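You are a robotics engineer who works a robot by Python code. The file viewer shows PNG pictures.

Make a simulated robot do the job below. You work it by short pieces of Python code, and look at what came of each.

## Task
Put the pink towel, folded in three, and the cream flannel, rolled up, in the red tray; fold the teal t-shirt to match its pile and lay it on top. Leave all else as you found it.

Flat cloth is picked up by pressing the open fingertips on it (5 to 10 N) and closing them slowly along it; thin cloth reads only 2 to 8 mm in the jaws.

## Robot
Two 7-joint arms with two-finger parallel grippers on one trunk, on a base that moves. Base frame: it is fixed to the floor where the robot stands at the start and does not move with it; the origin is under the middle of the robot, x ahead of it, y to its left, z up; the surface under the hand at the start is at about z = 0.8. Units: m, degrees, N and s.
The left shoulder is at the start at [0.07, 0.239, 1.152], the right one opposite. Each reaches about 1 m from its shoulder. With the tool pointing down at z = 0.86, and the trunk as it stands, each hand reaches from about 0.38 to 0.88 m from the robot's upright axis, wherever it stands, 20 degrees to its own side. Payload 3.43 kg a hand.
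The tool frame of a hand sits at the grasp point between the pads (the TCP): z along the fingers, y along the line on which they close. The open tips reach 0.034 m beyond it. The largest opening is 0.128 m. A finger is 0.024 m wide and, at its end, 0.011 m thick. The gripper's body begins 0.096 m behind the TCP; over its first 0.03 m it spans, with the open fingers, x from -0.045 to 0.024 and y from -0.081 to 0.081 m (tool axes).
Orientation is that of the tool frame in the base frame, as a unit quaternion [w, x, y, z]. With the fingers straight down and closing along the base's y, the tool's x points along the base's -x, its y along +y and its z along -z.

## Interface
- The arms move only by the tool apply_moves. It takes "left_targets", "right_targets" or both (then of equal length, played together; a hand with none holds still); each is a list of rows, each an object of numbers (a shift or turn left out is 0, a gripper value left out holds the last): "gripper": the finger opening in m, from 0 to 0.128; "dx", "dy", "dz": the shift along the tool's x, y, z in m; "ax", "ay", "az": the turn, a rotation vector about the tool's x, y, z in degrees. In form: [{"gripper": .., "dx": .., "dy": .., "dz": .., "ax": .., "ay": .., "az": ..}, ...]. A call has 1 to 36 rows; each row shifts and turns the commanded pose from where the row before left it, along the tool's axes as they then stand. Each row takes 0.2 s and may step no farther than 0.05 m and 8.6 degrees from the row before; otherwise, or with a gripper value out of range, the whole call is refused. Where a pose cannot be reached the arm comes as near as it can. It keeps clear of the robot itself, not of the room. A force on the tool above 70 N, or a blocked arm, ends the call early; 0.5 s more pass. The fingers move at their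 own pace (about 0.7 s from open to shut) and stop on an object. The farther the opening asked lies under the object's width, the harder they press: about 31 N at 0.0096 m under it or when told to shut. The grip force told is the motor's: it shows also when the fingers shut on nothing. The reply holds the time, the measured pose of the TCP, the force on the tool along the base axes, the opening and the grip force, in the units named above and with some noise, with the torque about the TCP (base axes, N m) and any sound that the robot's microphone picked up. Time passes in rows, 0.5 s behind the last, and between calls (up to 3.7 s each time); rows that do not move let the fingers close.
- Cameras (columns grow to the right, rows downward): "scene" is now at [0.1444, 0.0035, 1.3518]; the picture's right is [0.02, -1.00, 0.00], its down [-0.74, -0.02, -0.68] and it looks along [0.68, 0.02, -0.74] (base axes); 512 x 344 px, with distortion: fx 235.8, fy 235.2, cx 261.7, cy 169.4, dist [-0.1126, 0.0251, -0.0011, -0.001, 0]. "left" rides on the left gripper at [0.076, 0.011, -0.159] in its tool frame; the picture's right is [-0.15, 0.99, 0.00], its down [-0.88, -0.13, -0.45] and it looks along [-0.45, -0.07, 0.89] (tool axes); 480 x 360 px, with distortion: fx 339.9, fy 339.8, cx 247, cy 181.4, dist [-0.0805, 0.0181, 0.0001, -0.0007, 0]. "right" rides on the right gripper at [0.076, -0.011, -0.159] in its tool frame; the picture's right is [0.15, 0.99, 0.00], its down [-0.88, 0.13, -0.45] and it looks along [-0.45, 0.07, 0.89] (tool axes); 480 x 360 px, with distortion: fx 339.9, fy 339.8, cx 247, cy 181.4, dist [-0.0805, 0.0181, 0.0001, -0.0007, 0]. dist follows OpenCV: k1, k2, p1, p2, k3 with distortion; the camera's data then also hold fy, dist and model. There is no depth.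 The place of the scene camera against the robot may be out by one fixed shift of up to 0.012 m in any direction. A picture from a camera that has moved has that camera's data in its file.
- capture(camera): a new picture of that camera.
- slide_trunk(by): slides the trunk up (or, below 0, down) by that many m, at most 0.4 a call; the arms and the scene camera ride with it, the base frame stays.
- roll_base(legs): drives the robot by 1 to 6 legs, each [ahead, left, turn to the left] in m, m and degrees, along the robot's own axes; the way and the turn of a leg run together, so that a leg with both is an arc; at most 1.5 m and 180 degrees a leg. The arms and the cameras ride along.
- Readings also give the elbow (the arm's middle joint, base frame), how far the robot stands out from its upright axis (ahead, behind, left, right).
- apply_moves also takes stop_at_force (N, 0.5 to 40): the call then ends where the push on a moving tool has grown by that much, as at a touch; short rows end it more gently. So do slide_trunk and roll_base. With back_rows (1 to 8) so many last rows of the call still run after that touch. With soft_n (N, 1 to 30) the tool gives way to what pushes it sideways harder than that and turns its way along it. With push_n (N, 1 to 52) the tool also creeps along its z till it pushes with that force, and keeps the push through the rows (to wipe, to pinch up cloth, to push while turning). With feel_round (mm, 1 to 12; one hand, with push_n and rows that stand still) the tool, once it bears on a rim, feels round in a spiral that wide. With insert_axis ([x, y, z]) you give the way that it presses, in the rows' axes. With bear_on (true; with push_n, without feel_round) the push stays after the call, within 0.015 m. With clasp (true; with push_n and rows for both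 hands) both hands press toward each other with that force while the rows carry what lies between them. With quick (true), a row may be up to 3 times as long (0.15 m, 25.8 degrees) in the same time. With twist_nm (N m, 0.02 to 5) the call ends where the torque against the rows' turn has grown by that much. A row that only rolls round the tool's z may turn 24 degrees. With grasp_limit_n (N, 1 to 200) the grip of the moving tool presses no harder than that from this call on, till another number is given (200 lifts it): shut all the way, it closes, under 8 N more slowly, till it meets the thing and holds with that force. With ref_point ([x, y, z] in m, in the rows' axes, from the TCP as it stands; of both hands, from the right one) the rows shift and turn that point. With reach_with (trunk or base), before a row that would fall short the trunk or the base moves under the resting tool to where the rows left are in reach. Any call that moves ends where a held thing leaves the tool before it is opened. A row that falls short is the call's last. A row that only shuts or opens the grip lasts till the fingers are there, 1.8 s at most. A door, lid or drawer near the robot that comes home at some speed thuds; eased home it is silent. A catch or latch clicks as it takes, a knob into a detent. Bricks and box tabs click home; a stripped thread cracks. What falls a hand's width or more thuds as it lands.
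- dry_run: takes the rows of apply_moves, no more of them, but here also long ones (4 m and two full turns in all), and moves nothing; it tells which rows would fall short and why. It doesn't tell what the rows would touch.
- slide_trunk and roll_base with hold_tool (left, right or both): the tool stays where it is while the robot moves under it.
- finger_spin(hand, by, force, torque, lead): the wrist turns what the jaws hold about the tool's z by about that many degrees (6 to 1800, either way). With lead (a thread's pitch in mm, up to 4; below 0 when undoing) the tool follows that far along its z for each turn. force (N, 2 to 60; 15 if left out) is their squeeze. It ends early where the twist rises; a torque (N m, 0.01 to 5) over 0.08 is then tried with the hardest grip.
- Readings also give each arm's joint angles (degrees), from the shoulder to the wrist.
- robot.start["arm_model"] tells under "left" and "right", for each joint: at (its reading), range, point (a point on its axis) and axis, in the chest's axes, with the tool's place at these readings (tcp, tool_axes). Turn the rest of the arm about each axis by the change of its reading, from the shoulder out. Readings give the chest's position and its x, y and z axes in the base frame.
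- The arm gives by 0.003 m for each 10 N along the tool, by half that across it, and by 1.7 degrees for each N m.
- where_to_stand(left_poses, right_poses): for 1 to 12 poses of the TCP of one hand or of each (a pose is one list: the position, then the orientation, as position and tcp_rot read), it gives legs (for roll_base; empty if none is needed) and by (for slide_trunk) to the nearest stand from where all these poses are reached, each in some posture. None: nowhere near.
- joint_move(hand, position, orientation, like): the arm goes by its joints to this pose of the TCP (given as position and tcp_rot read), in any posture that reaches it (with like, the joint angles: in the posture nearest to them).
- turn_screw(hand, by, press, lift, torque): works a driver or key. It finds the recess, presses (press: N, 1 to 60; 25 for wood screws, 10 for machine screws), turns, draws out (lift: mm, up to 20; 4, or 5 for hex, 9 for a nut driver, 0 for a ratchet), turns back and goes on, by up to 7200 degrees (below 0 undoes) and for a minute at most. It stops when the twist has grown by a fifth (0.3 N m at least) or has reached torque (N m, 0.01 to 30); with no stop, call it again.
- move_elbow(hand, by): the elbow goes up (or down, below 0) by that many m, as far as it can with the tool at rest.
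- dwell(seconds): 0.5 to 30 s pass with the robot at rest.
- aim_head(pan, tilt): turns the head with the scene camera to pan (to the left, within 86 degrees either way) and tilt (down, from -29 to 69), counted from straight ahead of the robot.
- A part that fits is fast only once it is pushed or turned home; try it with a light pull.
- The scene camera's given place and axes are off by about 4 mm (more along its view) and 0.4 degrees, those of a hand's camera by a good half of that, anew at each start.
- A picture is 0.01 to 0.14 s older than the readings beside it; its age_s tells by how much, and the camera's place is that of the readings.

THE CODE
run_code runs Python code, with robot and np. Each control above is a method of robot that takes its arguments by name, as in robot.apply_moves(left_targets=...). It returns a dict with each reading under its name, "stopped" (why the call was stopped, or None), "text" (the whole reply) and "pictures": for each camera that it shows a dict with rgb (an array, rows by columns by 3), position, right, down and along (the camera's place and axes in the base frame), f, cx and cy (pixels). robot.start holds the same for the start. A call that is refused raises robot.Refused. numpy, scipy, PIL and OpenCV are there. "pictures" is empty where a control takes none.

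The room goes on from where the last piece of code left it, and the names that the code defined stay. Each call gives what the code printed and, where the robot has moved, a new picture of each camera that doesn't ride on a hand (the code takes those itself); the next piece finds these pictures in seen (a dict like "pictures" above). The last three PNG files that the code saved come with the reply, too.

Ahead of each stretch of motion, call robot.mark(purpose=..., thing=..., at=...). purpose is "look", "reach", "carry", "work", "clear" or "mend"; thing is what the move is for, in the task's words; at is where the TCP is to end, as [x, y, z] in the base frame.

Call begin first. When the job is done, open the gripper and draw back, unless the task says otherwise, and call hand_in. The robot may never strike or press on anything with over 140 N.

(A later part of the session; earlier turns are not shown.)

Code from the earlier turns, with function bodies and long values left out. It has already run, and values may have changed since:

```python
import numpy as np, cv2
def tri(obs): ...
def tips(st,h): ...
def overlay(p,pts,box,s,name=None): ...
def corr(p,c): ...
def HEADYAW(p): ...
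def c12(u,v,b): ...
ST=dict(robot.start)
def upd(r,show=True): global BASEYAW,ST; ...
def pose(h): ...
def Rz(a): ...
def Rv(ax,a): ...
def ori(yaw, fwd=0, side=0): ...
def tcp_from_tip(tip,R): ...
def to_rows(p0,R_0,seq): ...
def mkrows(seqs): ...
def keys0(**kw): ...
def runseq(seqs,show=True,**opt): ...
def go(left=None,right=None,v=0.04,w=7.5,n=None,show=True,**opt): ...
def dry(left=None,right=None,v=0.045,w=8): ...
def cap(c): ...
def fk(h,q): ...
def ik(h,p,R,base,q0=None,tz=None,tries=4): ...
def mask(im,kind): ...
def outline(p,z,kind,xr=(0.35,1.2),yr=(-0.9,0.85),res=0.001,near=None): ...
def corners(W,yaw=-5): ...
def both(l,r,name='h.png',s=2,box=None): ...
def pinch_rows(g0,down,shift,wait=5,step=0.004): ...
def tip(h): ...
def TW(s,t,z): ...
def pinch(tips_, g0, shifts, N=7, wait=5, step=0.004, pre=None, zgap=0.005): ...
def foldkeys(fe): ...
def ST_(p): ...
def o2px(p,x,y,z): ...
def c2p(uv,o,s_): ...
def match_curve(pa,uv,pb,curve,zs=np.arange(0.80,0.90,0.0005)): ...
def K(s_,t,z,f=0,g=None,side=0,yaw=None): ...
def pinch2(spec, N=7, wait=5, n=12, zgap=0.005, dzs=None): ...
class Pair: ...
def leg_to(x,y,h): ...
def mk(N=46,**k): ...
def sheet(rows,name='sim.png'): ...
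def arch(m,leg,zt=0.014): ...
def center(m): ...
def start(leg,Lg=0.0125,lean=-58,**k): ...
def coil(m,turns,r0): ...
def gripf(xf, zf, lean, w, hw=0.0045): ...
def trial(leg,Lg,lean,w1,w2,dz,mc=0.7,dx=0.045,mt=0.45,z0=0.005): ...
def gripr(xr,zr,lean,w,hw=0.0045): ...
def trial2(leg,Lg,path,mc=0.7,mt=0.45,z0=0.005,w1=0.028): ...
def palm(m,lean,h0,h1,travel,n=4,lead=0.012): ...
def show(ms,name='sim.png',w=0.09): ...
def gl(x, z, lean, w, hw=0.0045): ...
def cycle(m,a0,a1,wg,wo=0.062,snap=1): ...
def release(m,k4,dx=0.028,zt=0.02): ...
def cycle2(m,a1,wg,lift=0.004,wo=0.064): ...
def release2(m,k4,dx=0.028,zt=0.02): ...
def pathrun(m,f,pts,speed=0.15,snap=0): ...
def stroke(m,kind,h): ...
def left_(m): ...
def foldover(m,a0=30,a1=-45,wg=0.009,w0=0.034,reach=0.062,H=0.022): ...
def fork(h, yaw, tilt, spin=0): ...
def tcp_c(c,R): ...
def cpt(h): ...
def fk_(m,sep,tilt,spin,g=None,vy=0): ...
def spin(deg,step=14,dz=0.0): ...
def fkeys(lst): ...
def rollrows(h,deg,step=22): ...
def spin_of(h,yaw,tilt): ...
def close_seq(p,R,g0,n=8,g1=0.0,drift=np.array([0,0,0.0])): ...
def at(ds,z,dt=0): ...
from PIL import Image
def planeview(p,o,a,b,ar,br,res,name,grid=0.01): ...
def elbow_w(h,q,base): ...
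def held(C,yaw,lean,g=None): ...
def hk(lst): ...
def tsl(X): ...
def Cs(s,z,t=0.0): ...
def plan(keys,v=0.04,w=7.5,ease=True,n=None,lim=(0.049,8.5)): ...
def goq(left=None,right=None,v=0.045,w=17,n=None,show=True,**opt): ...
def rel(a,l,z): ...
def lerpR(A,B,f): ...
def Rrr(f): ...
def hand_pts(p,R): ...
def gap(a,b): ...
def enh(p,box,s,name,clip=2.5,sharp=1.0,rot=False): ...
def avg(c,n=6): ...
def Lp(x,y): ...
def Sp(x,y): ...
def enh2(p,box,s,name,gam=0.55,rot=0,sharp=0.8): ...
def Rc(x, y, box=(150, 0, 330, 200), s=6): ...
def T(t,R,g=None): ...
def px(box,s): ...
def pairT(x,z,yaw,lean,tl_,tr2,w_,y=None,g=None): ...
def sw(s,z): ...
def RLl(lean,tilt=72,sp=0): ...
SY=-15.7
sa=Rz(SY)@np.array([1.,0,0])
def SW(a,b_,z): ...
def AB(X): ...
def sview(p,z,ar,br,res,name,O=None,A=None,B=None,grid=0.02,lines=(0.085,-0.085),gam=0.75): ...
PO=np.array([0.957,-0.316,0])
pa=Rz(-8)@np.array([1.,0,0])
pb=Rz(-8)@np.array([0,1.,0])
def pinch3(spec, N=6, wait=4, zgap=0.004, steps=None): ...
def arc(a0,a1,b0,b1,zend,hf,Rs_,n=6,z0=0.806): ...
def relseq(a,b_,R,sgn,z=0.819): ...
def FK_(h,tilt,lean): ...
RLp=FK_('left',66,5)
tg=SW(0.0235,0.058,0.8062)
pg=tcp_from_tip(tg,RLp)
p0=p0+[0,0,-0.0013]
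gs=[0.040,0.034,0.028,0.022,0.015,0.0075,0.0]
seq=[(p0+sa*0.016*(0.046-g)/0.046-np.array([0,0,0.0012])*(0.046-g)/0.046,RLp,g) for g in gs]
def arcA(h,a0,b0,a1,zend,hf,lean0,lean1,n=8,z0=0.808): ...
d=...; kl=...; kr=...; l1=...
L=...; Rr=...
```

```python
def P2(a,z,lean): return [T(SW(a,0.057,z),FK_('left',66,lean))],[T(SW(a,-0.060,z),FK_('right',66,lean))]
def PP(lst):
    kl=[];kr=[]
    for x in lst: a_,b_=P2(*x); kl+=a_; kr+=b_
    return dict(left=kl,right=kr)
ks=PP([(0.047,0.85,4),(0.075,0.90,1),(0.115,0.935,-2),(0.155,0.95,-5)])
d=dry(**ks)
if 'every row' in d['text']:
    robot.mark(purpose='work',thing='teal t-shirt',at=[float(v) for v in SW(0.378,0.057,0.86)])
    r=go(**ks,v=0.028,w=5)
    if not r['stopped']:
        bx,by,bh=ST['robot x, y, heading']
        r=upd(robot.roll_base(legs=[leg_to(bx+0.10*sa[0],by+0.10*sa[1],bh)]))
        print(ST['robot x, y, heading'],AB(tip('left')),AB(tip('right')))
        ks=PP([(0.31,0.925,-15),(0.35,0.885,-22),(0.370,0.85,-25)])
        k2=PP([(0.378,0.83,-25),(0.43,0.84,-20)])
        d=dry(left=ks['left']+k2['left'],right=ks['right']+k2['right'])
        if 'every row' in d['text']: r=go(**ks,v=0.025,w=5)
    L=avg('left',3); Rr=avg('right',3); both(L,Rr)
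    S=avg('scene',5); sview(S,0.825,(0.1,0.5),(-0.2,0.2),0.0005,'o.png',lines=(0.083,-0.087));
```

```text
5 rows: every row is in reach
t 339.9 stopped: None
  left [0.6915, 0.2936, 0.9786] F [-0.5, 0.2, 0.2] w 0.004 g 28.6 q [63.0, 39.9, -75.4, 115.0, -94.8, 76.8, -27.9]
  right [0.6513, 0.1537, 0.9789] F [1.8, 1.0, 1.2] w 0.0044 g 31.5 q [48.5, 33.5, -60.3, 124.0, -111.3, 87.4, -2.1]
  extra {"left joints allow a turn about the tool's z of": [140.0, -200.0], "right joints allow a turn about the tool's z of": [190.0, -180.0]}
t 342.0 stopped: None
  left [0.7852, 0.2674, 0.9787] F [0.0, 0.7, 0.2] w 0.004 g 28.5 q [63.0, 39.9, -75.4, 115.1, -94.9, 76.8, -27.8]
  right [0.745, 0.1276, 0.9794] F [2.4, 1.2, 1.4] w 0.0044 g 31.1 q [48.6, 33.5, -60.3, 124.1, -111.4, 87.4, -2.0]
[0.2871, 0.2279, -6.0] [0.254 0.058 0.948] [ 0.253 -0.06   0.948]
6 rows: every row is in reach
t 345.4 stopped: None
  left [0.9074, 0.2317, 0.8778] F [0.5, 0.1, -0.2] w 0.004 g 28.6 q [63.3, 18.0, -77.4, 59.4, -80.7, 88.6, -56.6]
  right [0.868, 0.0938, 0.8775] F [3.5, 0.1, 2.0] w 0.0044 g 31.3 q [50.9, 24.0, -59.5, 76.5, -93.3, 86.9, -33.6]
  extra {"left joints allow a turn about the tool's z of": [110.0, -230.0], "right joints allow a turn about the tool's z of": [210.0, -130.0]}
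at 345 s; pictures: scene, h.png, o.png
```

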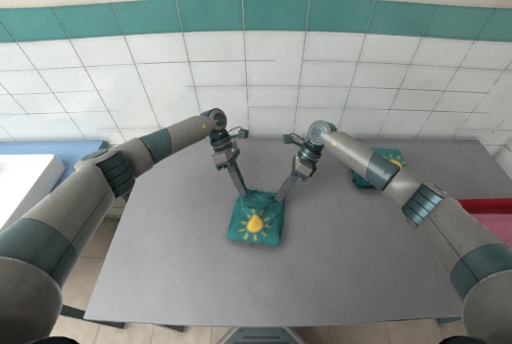

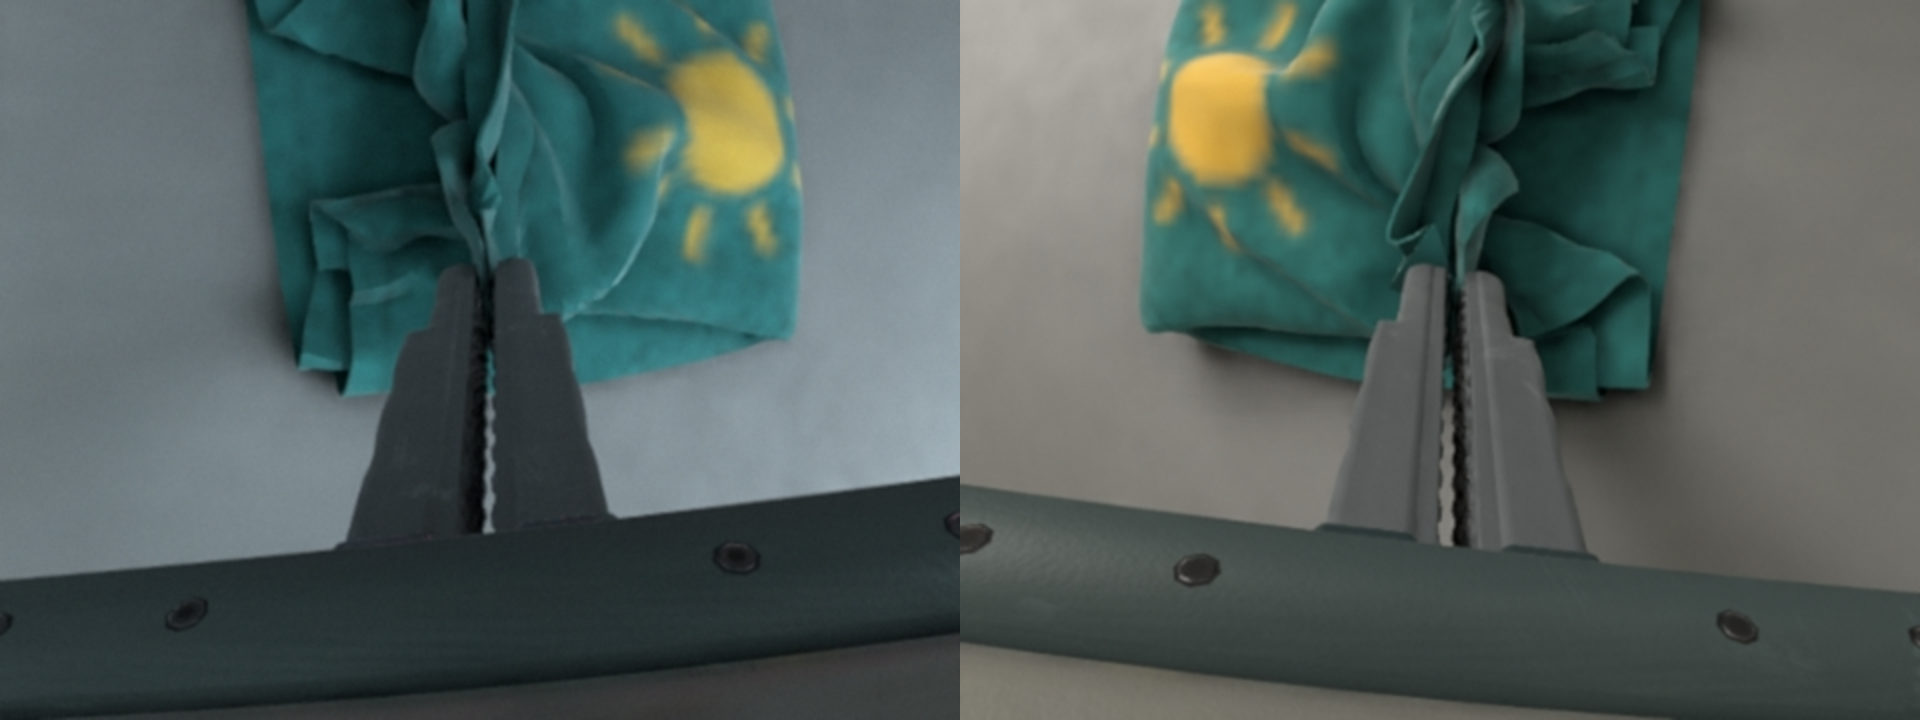

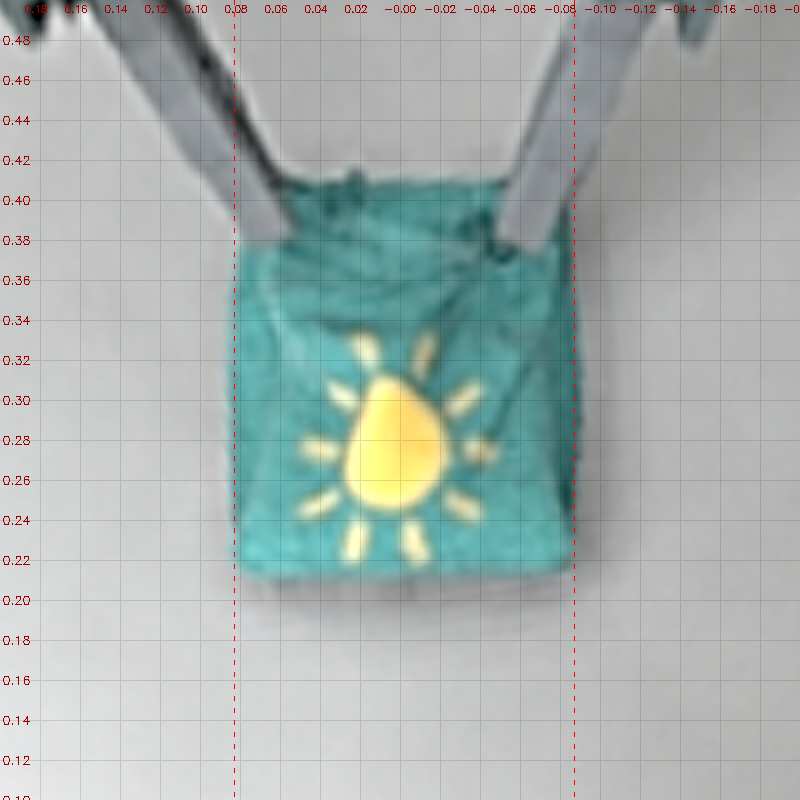

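```python
def P3_(a,z,lean,g=None,sp=0.003): return T(SW(a,0.057+sp,z),FK_('left',66,lean),g),T(SW(a,-0.060-sp,z),FK_('right',66,lean),g)
lst=[(0.376,0.841,-26,None,0.002),(0.381,0.833,-27),(0.382,0.831,-27),(0.386,0.832,-27,0.014),(0.393,0.835,-27,0.026),(0.405,0.838,-26),(0.42,0.841,-24),(0.434,0.850,-20),(0.44,0.868,-15),(0.44,0.885,-10)]
ss=[P3_(*x) for x in lst]; sq={'left':[s_[0] for s_ in ss],'right':[s_[1] for s_ in ss]}
d=robot.dry_run(**mkrows(sq)); print(d['text'])
if 'every row' in d['text']:
    r=runseq(sq)
    L=avg('left',3); Rr=avg('right',3); both(L,Rr)
    S=avg('scene',5); sview(S,0.828,(0.1,0.5),(-0.2,0.2),0.0005,'o.png',lines=(0.083,-0.087));
```

```text
every row is in reach
t 348.7 stopped: None
  left [0.9675, 0.2191, 0.9158] F [-0.1, 0.7, 0.6] w 0.026 g 0.2 q [67.4, 19.5, -76.9, 62.9, -85.6, 80.4, -59.2]
  right [0.9271, 0.0732, 0.9158] F [2.4, 0.7, 1.1] w 0.0264 g 0.1 q [55.5, 26.0, -60.3, 80.0, -100.7, 81.7, -34.7]
  extra {"left joints allow a turn about the tool's z of": [110.0, -230.0], "right joints allow a turn about the tool's z of": [210.0, -130.0]}
at 349 s; pictures: scene, h.png, o.png
```

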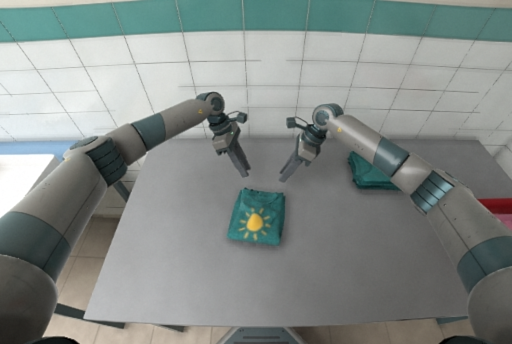

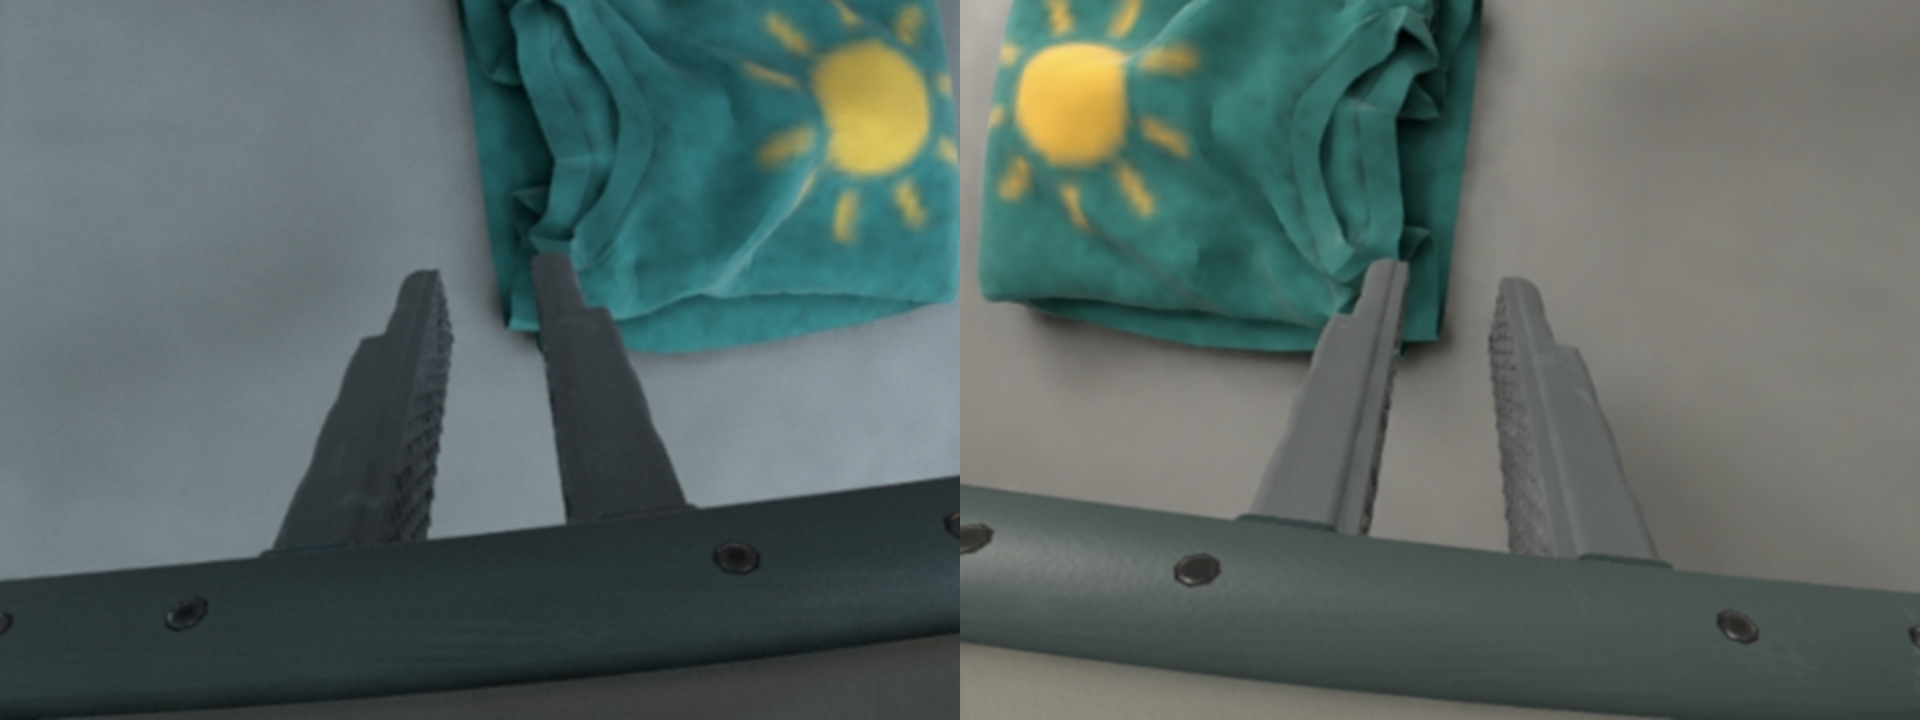

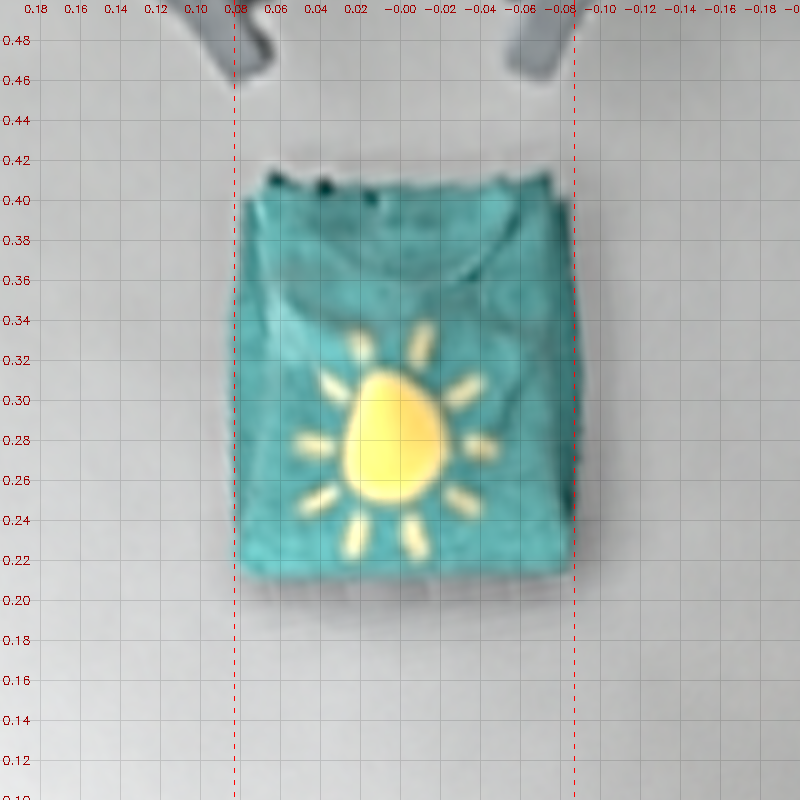

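```python
L=avg('left',6); Rr=avg('right',6)
def yellow_centres(p):
    a=p['rgb'].astype(int); m=((a[...,0]>1.25*a[...,2])&(a[...,1]>1.1*a[...,2])&(a[...,0]>95)&(a[...,0]-a[...,2]>35)).astype(np.uint8)
    n,lab,st,ce=cv2.connectedComponentsWithStats(m); return [(ce[i],st[i,4]) for i in range(1,n) if st[i,4]>12]
yl=yellow_centres(L); yr=yellow_centres(Rr)
for cl,al in yl:
    best=None
    for cr,ar in yr:
        X,e=tri([(L,*cl),(Rr,*cr)]); er=np.abs(e).max()
        if 0.81<X[2]<0.89 and (best is None or er<best[0]) and 0.3<al/ar<3: best=(er,X,al,ar)
    if best: print(round(best[0],1),AB(best[1]),best[2:])
for nm,a_,b_ in [('neck front',(617,130),(1322,165)),('neck seam',(655,130),(1293,150))]:
    X,e=tri([(L,a_[0]/2,a_[1]/2),(Rr,(b_[0]-960)/2,b_[1]/2)]); print(nm,AB(X),e)
B_=sview(L,0.825,(0.18,0.45),(-0.11,0.11),0.00027,None,lines=(0.083,-0.087),grid=0.01); C_=sview(Rr,0.825,(0.18,0.45),(-0.11,0.11),0.00027,None,lines=(0.083,-0.087),grid=0.01)
Image.fromarray(np.hstack([B_,C_])).save('c.png')
enh2(S,(215,175,300,255),12,'d.png',gam=0.9)
```

```text
1.2 [ 0.245 -0.033  0.839] (np.int32(52), np.int32(150))
1.5 [ 0.299 -0.033  0.838] (np.int32(68), np.int32(164))
1.0 [0.267 0.001 0.839] (np.int32(2809), np.int32(2822))
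1.3 [0.315 0.016 0.852] (np.int32(79), np.int32(190))
1.0 [0.228 0.021 0.834] (np.int32(17), np.int32(54))
1.3 [0.249 0.039 0.831] (np.int32(100), np.int32(132))
1.3 [0.278 0.042 0.827] (np.int32(98), np.int32(136))
neck front [ 0.365 -0.009  0.805] [array([ 1. , -0.2]), array([1.1, 0.2])]
neck seam [ 0.352 -0.005  0.813] [array([-0.7,  0.1]), array([-0.7, -0.1])]
at 349 s; pictures: c.png, d.png
```

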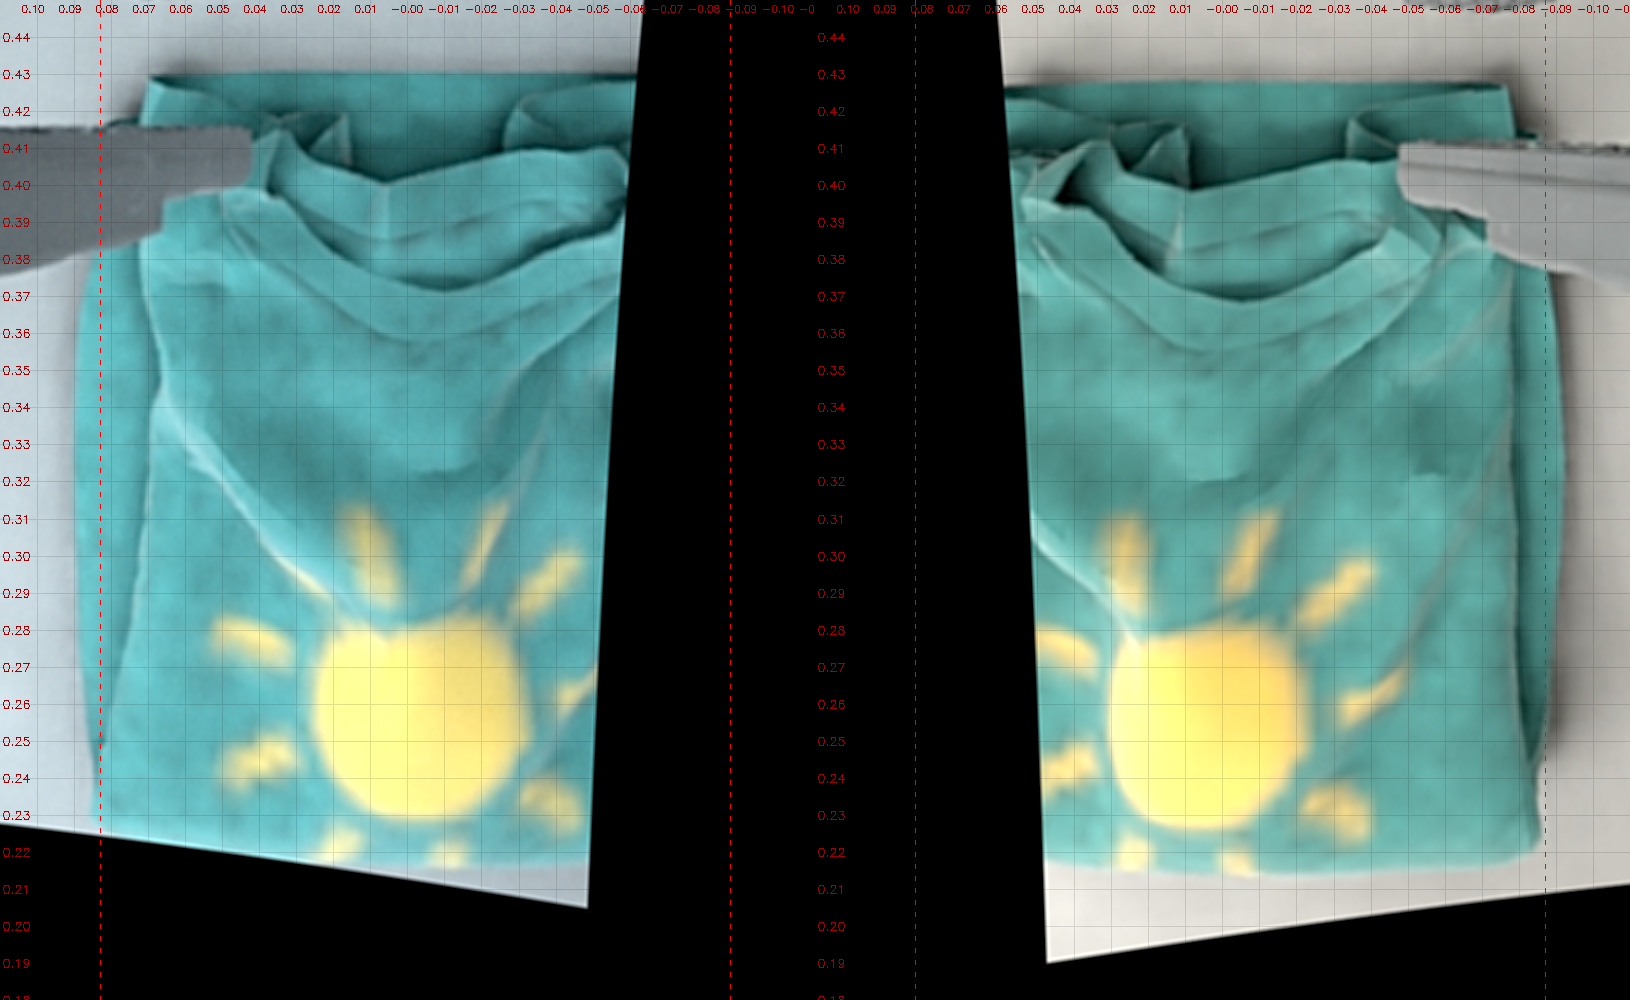

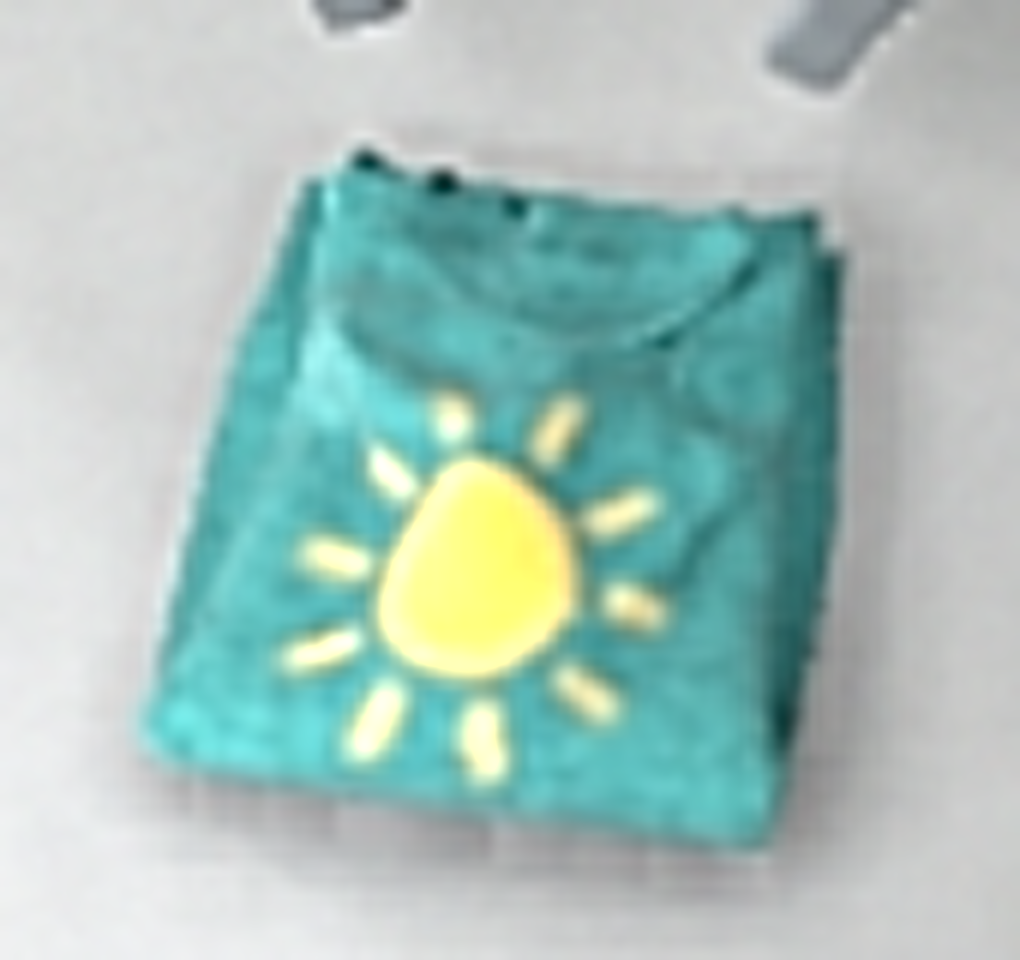

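```python
PC=PO+0.004*pa+0.005*pb
def grips(C,yaw,tl_=10,tr2=10,half=0.062,g=None):
    bb=Rz(yaw)@np.array([0,1.,0]); C=np.array(C,float)
    return T(C+half*bb,ori(yaw,0,-tl_),g),T(C-half*bb,ori(yaw+180,0,-tr2),g)
b=ST['robot x, y, heading']
kL,kR=grips(SW(0.312,-0.002,0.808),SY,half=0.075)
eL,qL0=ik('left',kL[0],kL[1],b,None,tries=1); eR,qR0=ik('right',kR[0],kR[1],b,None,tries=1); print(eL,qL0,eR,qR0,gap(*grips(SW(0.312,0,0.808),SY)))
nrm=Rz(-6)@np.array([1.,0,0]); edge0=np.array([0.47,0,0])
for tz in (1.325,1.22):
  for hd in (-6,5,15):
    for y in (-0.15,-0.25,-0.35):
        x=0.47+y*0.105-0.205
        out=[]
        for tl_,tr2 in ((10,10),(20,2)):
            kL,kR=grips(PC+[0,0,0.872],82,tl_,tr2)
            eL,qL=ik('left',kL[0],kL[1],(x,y,hd),[60,20,-85,80,-110,75,-30],tz,tries=1); eR,qR=ik('right',kR[0],kR[1],(x,y,hd),[60,20,-80,50,-100,80,-30],tz,tries=1)
            out.append((float(eL),int(qL[1]),int(qL[3]),float(eR),int(qR[1]),int(qR[3])))
        print(tz,hd,round(x,3),y,out)
```

```text
0.0 [  66.   31.  -94.   99. -109.   68. -120.] 0.0 [  33.   22.  -51.  105. -135.   99.   68.] -0.01416625519338905
1.325 -6 0.249 -0.15 [(0.0, 2, 73, 17.0, -7, 10), (0.0, 5, 82, 0.0, 0, 26)]
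1.325 -6 0.239 -0.25 [(0.0, 15, 84, 31.9, -13, 10), (0.0, 18, 93, 11.2, -14, 10)]
1.325 -6 0.228 -0.35 [(0.0, 27, 91, 53.6, -20, 10), (0.0, 30, 100, 34.2, -20, 12)]
1.325 5 0.249 -0.15 [(0.0, -13, 59, 0.0, 15, 34), (0.0, -9, 70, 0.0, 23, 53)]
1.325 5 0.239 -0.25 [(0.0, 0, 72, 4.1, -2, 10), (0.0, 4, 82, 0.0, 10, 41)]
1.325 5 0.228 -0.35 [(0.0, 12, 80, 25.4, -9, 10), (0.0, 16, 90, 5.7, -10, 10)]
1.325 15 0.249 -0.15 [(23.6, -20, 57, 0.0, 35, 54), (7.8, -20, 62, 0.0, 40, 67)]
1.325 15 0.239 -0.25 [(0.0, -13, 59, 0.0, 23, 44), (0.0, -9, 72, 0.0, 28, 59)]
1.325 15 0.228 -0.35 [(0.0, -2, 68, 0.3, 1, 10), (0.0, 3, 79, 0.0, 14, 44)]
1.22 -6 0.249 -0.15 [(0.0, 4, 79, 6.8, -7, 10), (0.0, 6, 88, 0.0, 5, 40)]
1.22 -6 0.239 -0.25 [(0.0, 16, 90, 21.8, -14, 10), (0.0, 19, 99, 1.0, -15, 10)]
1.22 -6 0.228 -0.35 [(0.0, 29, 97, 43.5, -20, 11), (0.0, 31, 106, 24.0, -20, 13)]
1.22 5 0.249 -0.15 [(0.0, -12, 65, 0.0, 20, 45), (0.0, -8, 77, 0.0, 26, 60)]
1.22 5 0.239 -0.25 [(0.0, 2, 78, 0.0, 6, 29), (0.0, 5, 88, 0.0, 14, 50)]
1.22 5 0.228 -0.35 [(0.0, 14, 86, 15.2, -10, 10), (0.0, 17, 96, 0.0, -4, 26)]
1.22 15 0.249 -0.15 [(18.7, -20, 62, 0.0, 38, 62), (3.9, -20, 67, 0.0, 42, 73)]
1.22 15 0.239 -0.25 [(0.0, -12, 66, 0.0, 27, 53), (0.0, -8, 78, 0.0, 31, 66)]
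1.22 15 0.228 -0.35 [(0.0, 0, 74, 0.0, 11, 35), (0.0, 4, 86, 0.0, 18, 52)]
at 349 s; pictures: none, as the robot has not moved
```

```python
def box_pts(p,R):
    P=[[x,y,z] for x in np.linspace(-0.045,0.024,4) for y in np.linspace(-0.069,0.069,9) for z in (-0.096,-0.125,-0.155)]
    P+=[[x,y,z] for x in (0.03,0.06,0.097) for y in (-0.027,0,0.027) for z in (-0.14,-0.18)]
    P+=[[0.05*np.cos(t),0.05*np.sin(t),z] for t in np.linspace(0,2*np.pi,12,endpoint=False) for z in (-0.17,-0.2,-0.24,-0.28)]
    return p+np.array(P)@R.T
def gap2(a_,b_): return np.linalg.norm(box_pts(a_[0],a_[1])[:,None]-box_pts(b_[0],b_[1])[None],axis=2).min()
pl,Rl=pose('left'); pr,Rr_=pose('right')
GL,GR=grips(SW(0.312,-0.002,0.8105),SY,13,13,half=0.075,g=0.047)
RLp,RRp=GL[1],GR[1]
kl=[T(SW(0.39,0.095,0.90),Rv(sa,-6)@lerpR(Rl,RLp,0.5),0.04),T(SW(0.325,0.088,0.885),RLp,0.047),(GL[0]-0.042*RLp[:,2],RLp,0.047)]
kr=[T(SW(0.39,-0.098,0.90),Rv(sa,6)@lerpR(Rr_,RRp,0.5),0.04),T(SW(0.325,-0.092,0.885),RRp,0.047),(GR[0]-0.042*RRp[:,2],RRp,0.047)]
sq=plan(keys0(left=kl,right=kr),0.035,12,lim=(0.14,25))
print([round(gap2(a_,b_),3) for a_,b_ in zip(sq['left'],sq['right'])],gap2(GL,GR),gap2(*grips(SW(0.312,0,0.808),SY,13,13,0.06)))
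d=dry(left=kl+[GL],right=kr+[GR])
if 'every row' in d['text']:
    robot.mark(purpose='reach',thing='teal t-shirt',at=[float(v) for v in GL[0]])
    r=runseq(sq,quick=True)
    L=avg('left',3); Rr=avg('right',3); both(L,Rr)
    B_=sview(L,0.813,(0.18,0.45),(-0.11,0.13),0.0003,None,lines=(0.096,0.05),grid=0.01); C_=sview(Rr,0.813,(0.18,0.45),(-0.13,0.11),0.0003,None,lines=(-0.1,-0.054),grid=0.01)
    Image.fromarray(np.hstack([B_,C_])).save('c.png')
```

```text
[np.float64(0.101), np.float64(0.12), np.float64(0.145), np.float64(0.176), np.float64(0.184), np.float64(0.16), np.float64(0.135), np.float64(0.117), np.float64(0.104), np.float64(0.097), np.float64(0.093)] 0.07405121844959375 0.04406961132715958
14 rows: every row is in reach
t 352.0 stopped: None
  left [0.8435, 0.2698, 0.8851] F [0.2, 0.3, 0.6] w 0.047 g 0.1 q [63.0, 34.0, -84.7, 102.9, -107.5, 74.3, -121.7]
  right [0.7945, 0.0937, 0.8849] F [1.0, 0.2, 1.2] w 0.0472 g 0.0 q [41.6, 28.5, -58.7, 110.7, -125.4, 93.2, 74.7]
  extra {"left joints allow a turn about the tool's z of": [50.0, -320.0], "right joints allow a turn about the tool's z of": [120.0, -270.0]}
at 352 s; pictures: scene, h.png, c.png
```

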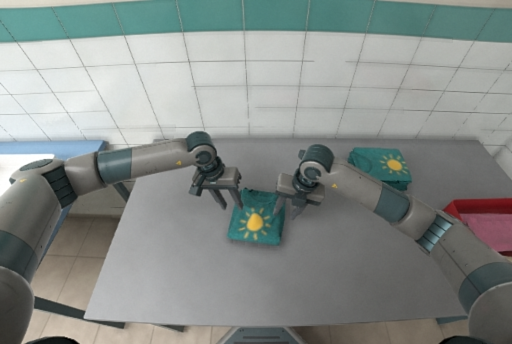

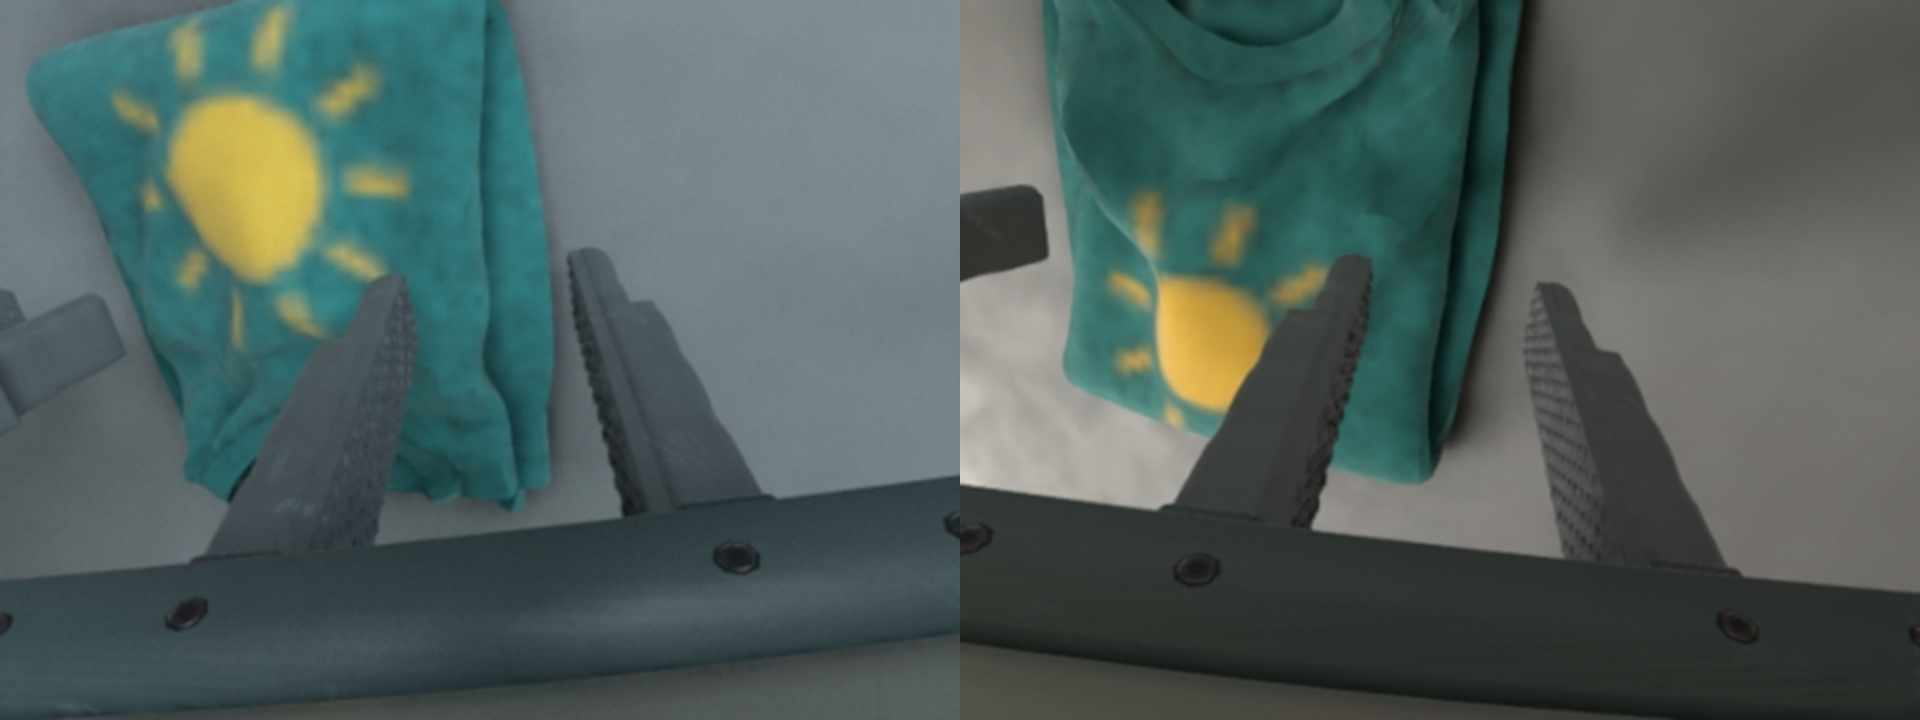

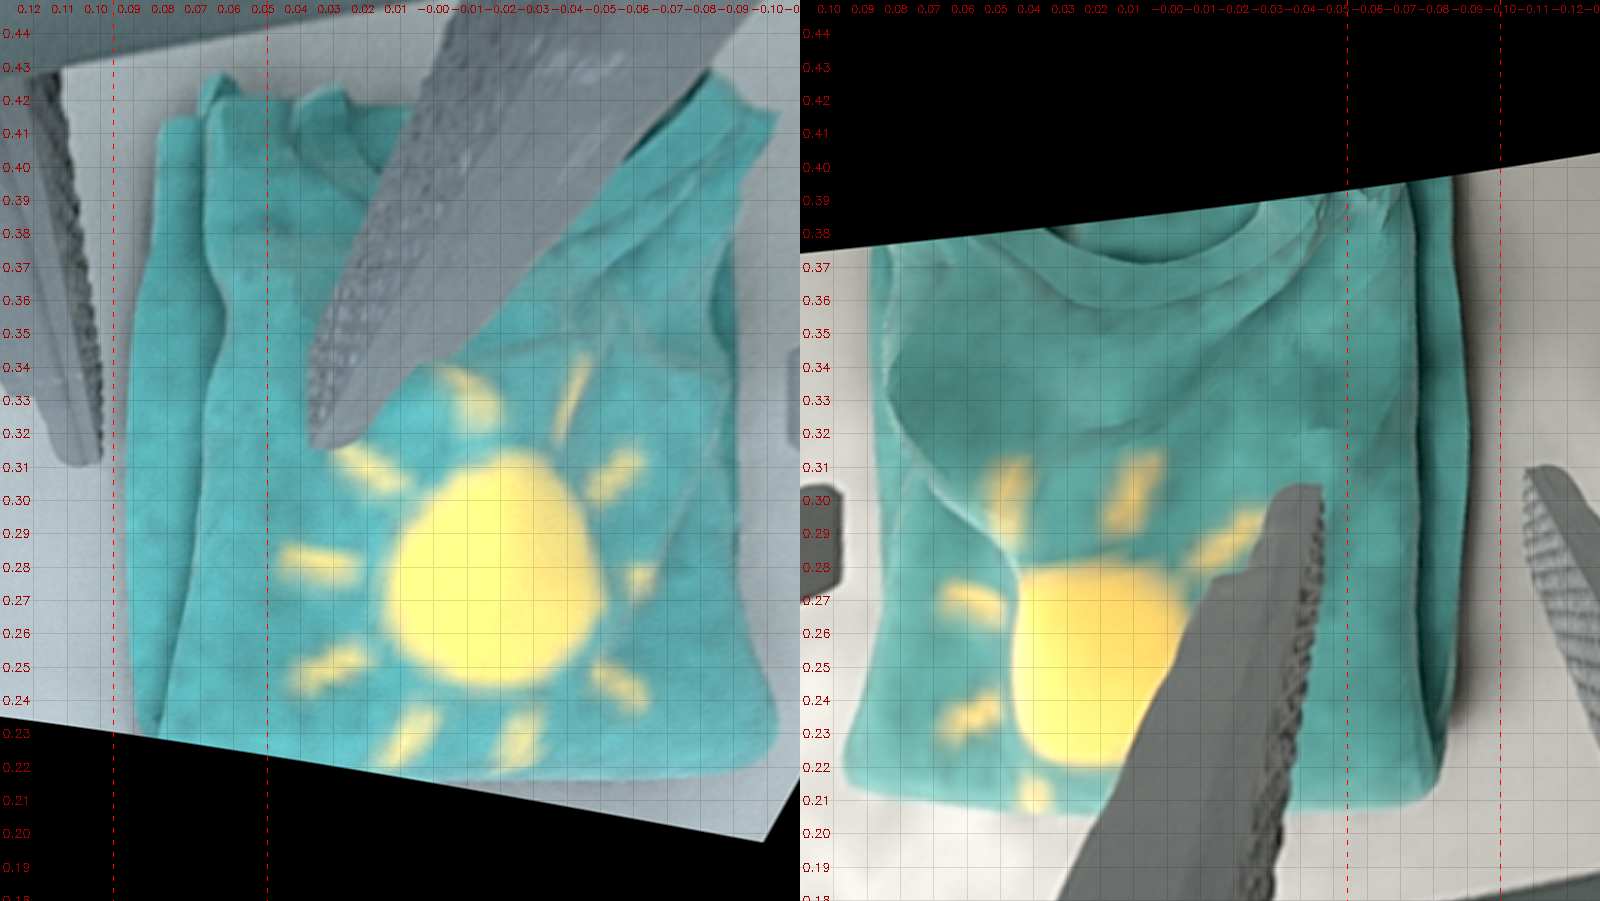

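```python
def GG(half,z,g=None,a=0.312,t1=13,t2=13): return grips(SW(a,0.0,z),SY,t1,t2,half,g)
ss=[GG(0.076,0.846),GG(0.072,0.837),GG(0.073,0.825),GG(0.074,0.815),GG(0.0745,0.810),GG(0.0745,0.8075)]
r=runseq({'left':[s_[0] for s_ in ss],'right':[s_[1] for s_ in ss]}); print(AB(tip('left')),AB(tip('right')))
if not r['stopped'] and max(ST['left_force'][2],ST['right_force'][2])<14:
    gs=[0.040,0.033,0.026,0.019,0.0]
    ss=[GG(0.0745-0.013*f,0.807-0.002*f,g) for f,g in zip((0.19,0.38,0.57,0.76,1.0),gs)]; ss.append(GG(0.0615,0.805)); ss.append(GG(0.0615,0.805))
    r=runseq({'left':[s_[0] for s_ in ss],'right':[s_[1] for s_ in ss]}); print(AB(tip('left')),AB(tip('right')))
L=avg('left',3); Rr=avg('right',3); both(L,Rr)
```

```text
t 353.5 stopped: None
  left [0.8417, 0.2627, 0.8409] F [-0.2, 0.2, 2.0] w 0.047 g 0.0 q [59.6, 32.3, -86.0, 98.7, -110.1, 70.6, -123.6]
  right [0.7963, 0.1041, 0.8413] F [1.3, 1.0, 2.5] w 0.0472 g 0.7 q [38.9, 27.1, -60.4, 106.0, -128.7, 88.4, 72.2]
  extra {"left joints allow a turn about the tool's z of": [50.0, -330.0], "right joints allow a turn about the tool's z of": [130.0, -280.0]}
[0.312 0.074 0.808] [ 0.311 -0.075  0.808]
t 355.3 stopped: None
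  left [0.8388, 0.2508, 0.8407] F [-0.1, 2.3, 8.1] w 0.0066 g 16.4 q [59.6, 30.9, -86.3, 98.7, -111.3, 70.8, -122.2]
  right [0.8013, 0.1164, 0.8409] F [1.1, -0.2, 8.0] w 0.0052 g 30.7 q [39.6, 25.2, -61.1, 104.7, -129.6, 88.9, 72.7]
  extra {'left_mean force': [-0.03, 2.07, 7.49], 'right_mean force': [0.9, -1.29, 8.43], "left joints allow a turn about the tool's z of": [50.0, -330.0], "right joints allow a turn about the tool's z of": [130.0, -280.0]}
[0.313 0.062 0.808] [ 0.313 -0.062  0.808]
at 355 s; pictures: scene, h.png
```

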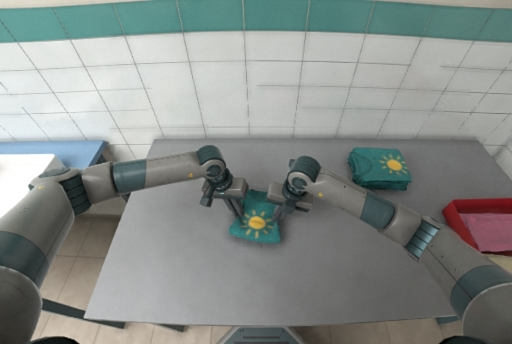

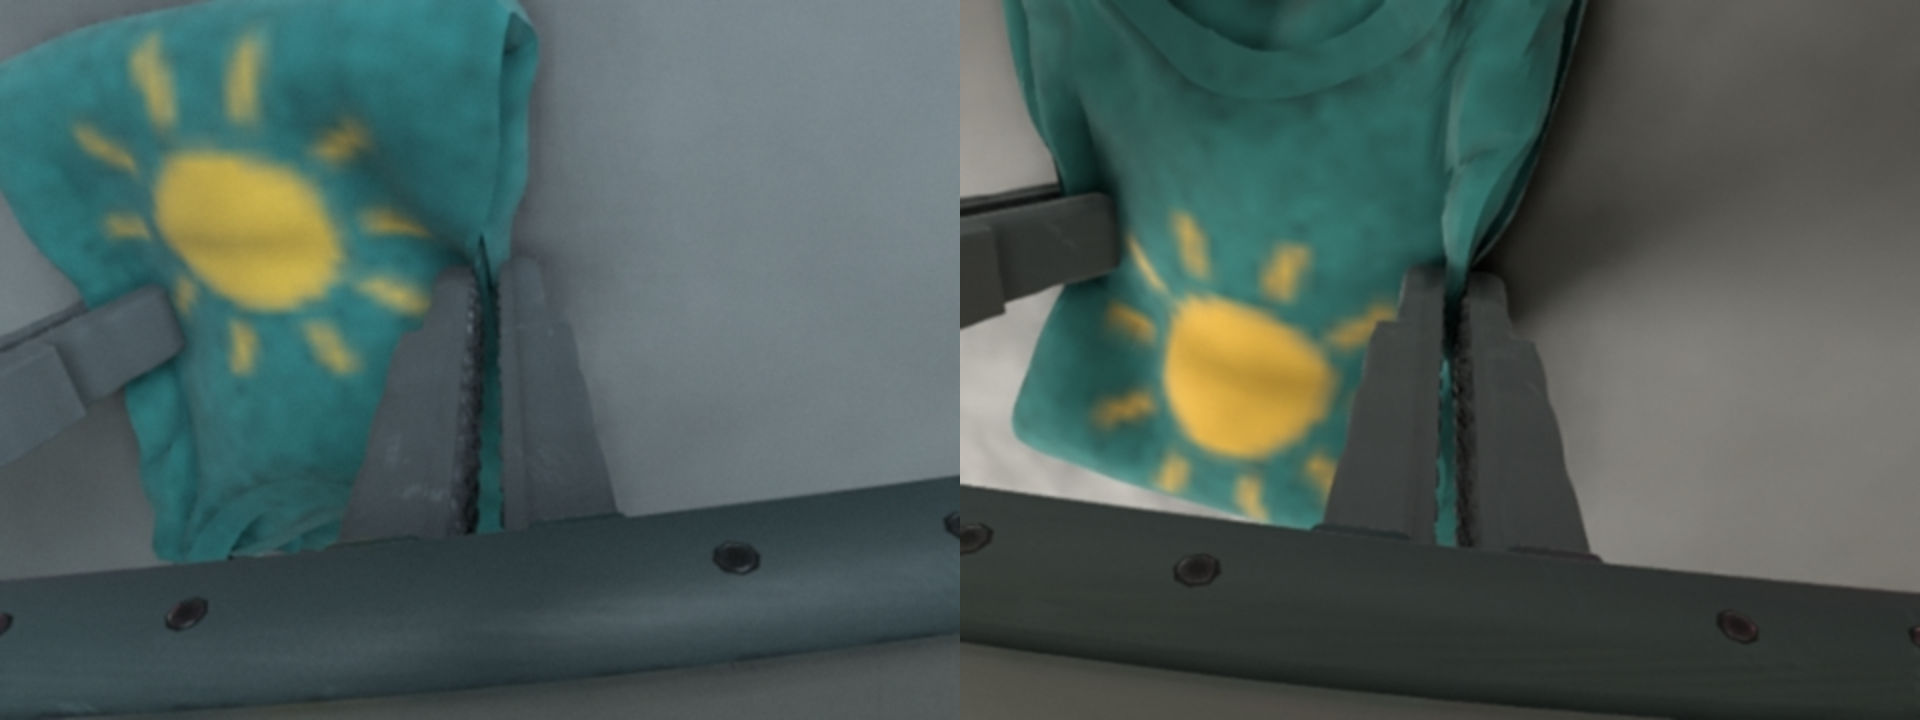

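```python
robot.mark(purpose='carry',thing='teal t-shirt',at=[float(PC[0]),float(PC[1]),0.91])
kl,kr=GG(0.0625,0.90,a=0.313)
r=go(left=[kl],right=[kr],v=0.022)
S=avg('scene',4); L=avg('left',3); Rr=avg('right',3); both(L,Rr); enh2(S,(205,150,310,250),10,'d.png',gam=0.9)
```

```text
t 357.0 stopped: None
  left [0.8397, 0.2504, 0.9303] F [-0.3, -0.2, -0.2] w 0.0054 g 31.2 q [66.3, 32.6, -83.1, 105.5, -104.5, 78.0, -118.7]
  right [0.8015, 0.1168, 0.9298] F [1.2, 0.9, 0.4] w 0.0052 g 31.5 q [45.5, 25.2, -57.5, 112.1, -122.6, 98.5, 78.6]
  extra {"left joints allow a turn about the tool's z of": [50.0, -310.0], "right joints allow a turn about the tool's z of": [100.0, -260.0]}
at 358 s; pictures: scene, h.png, d.png
```

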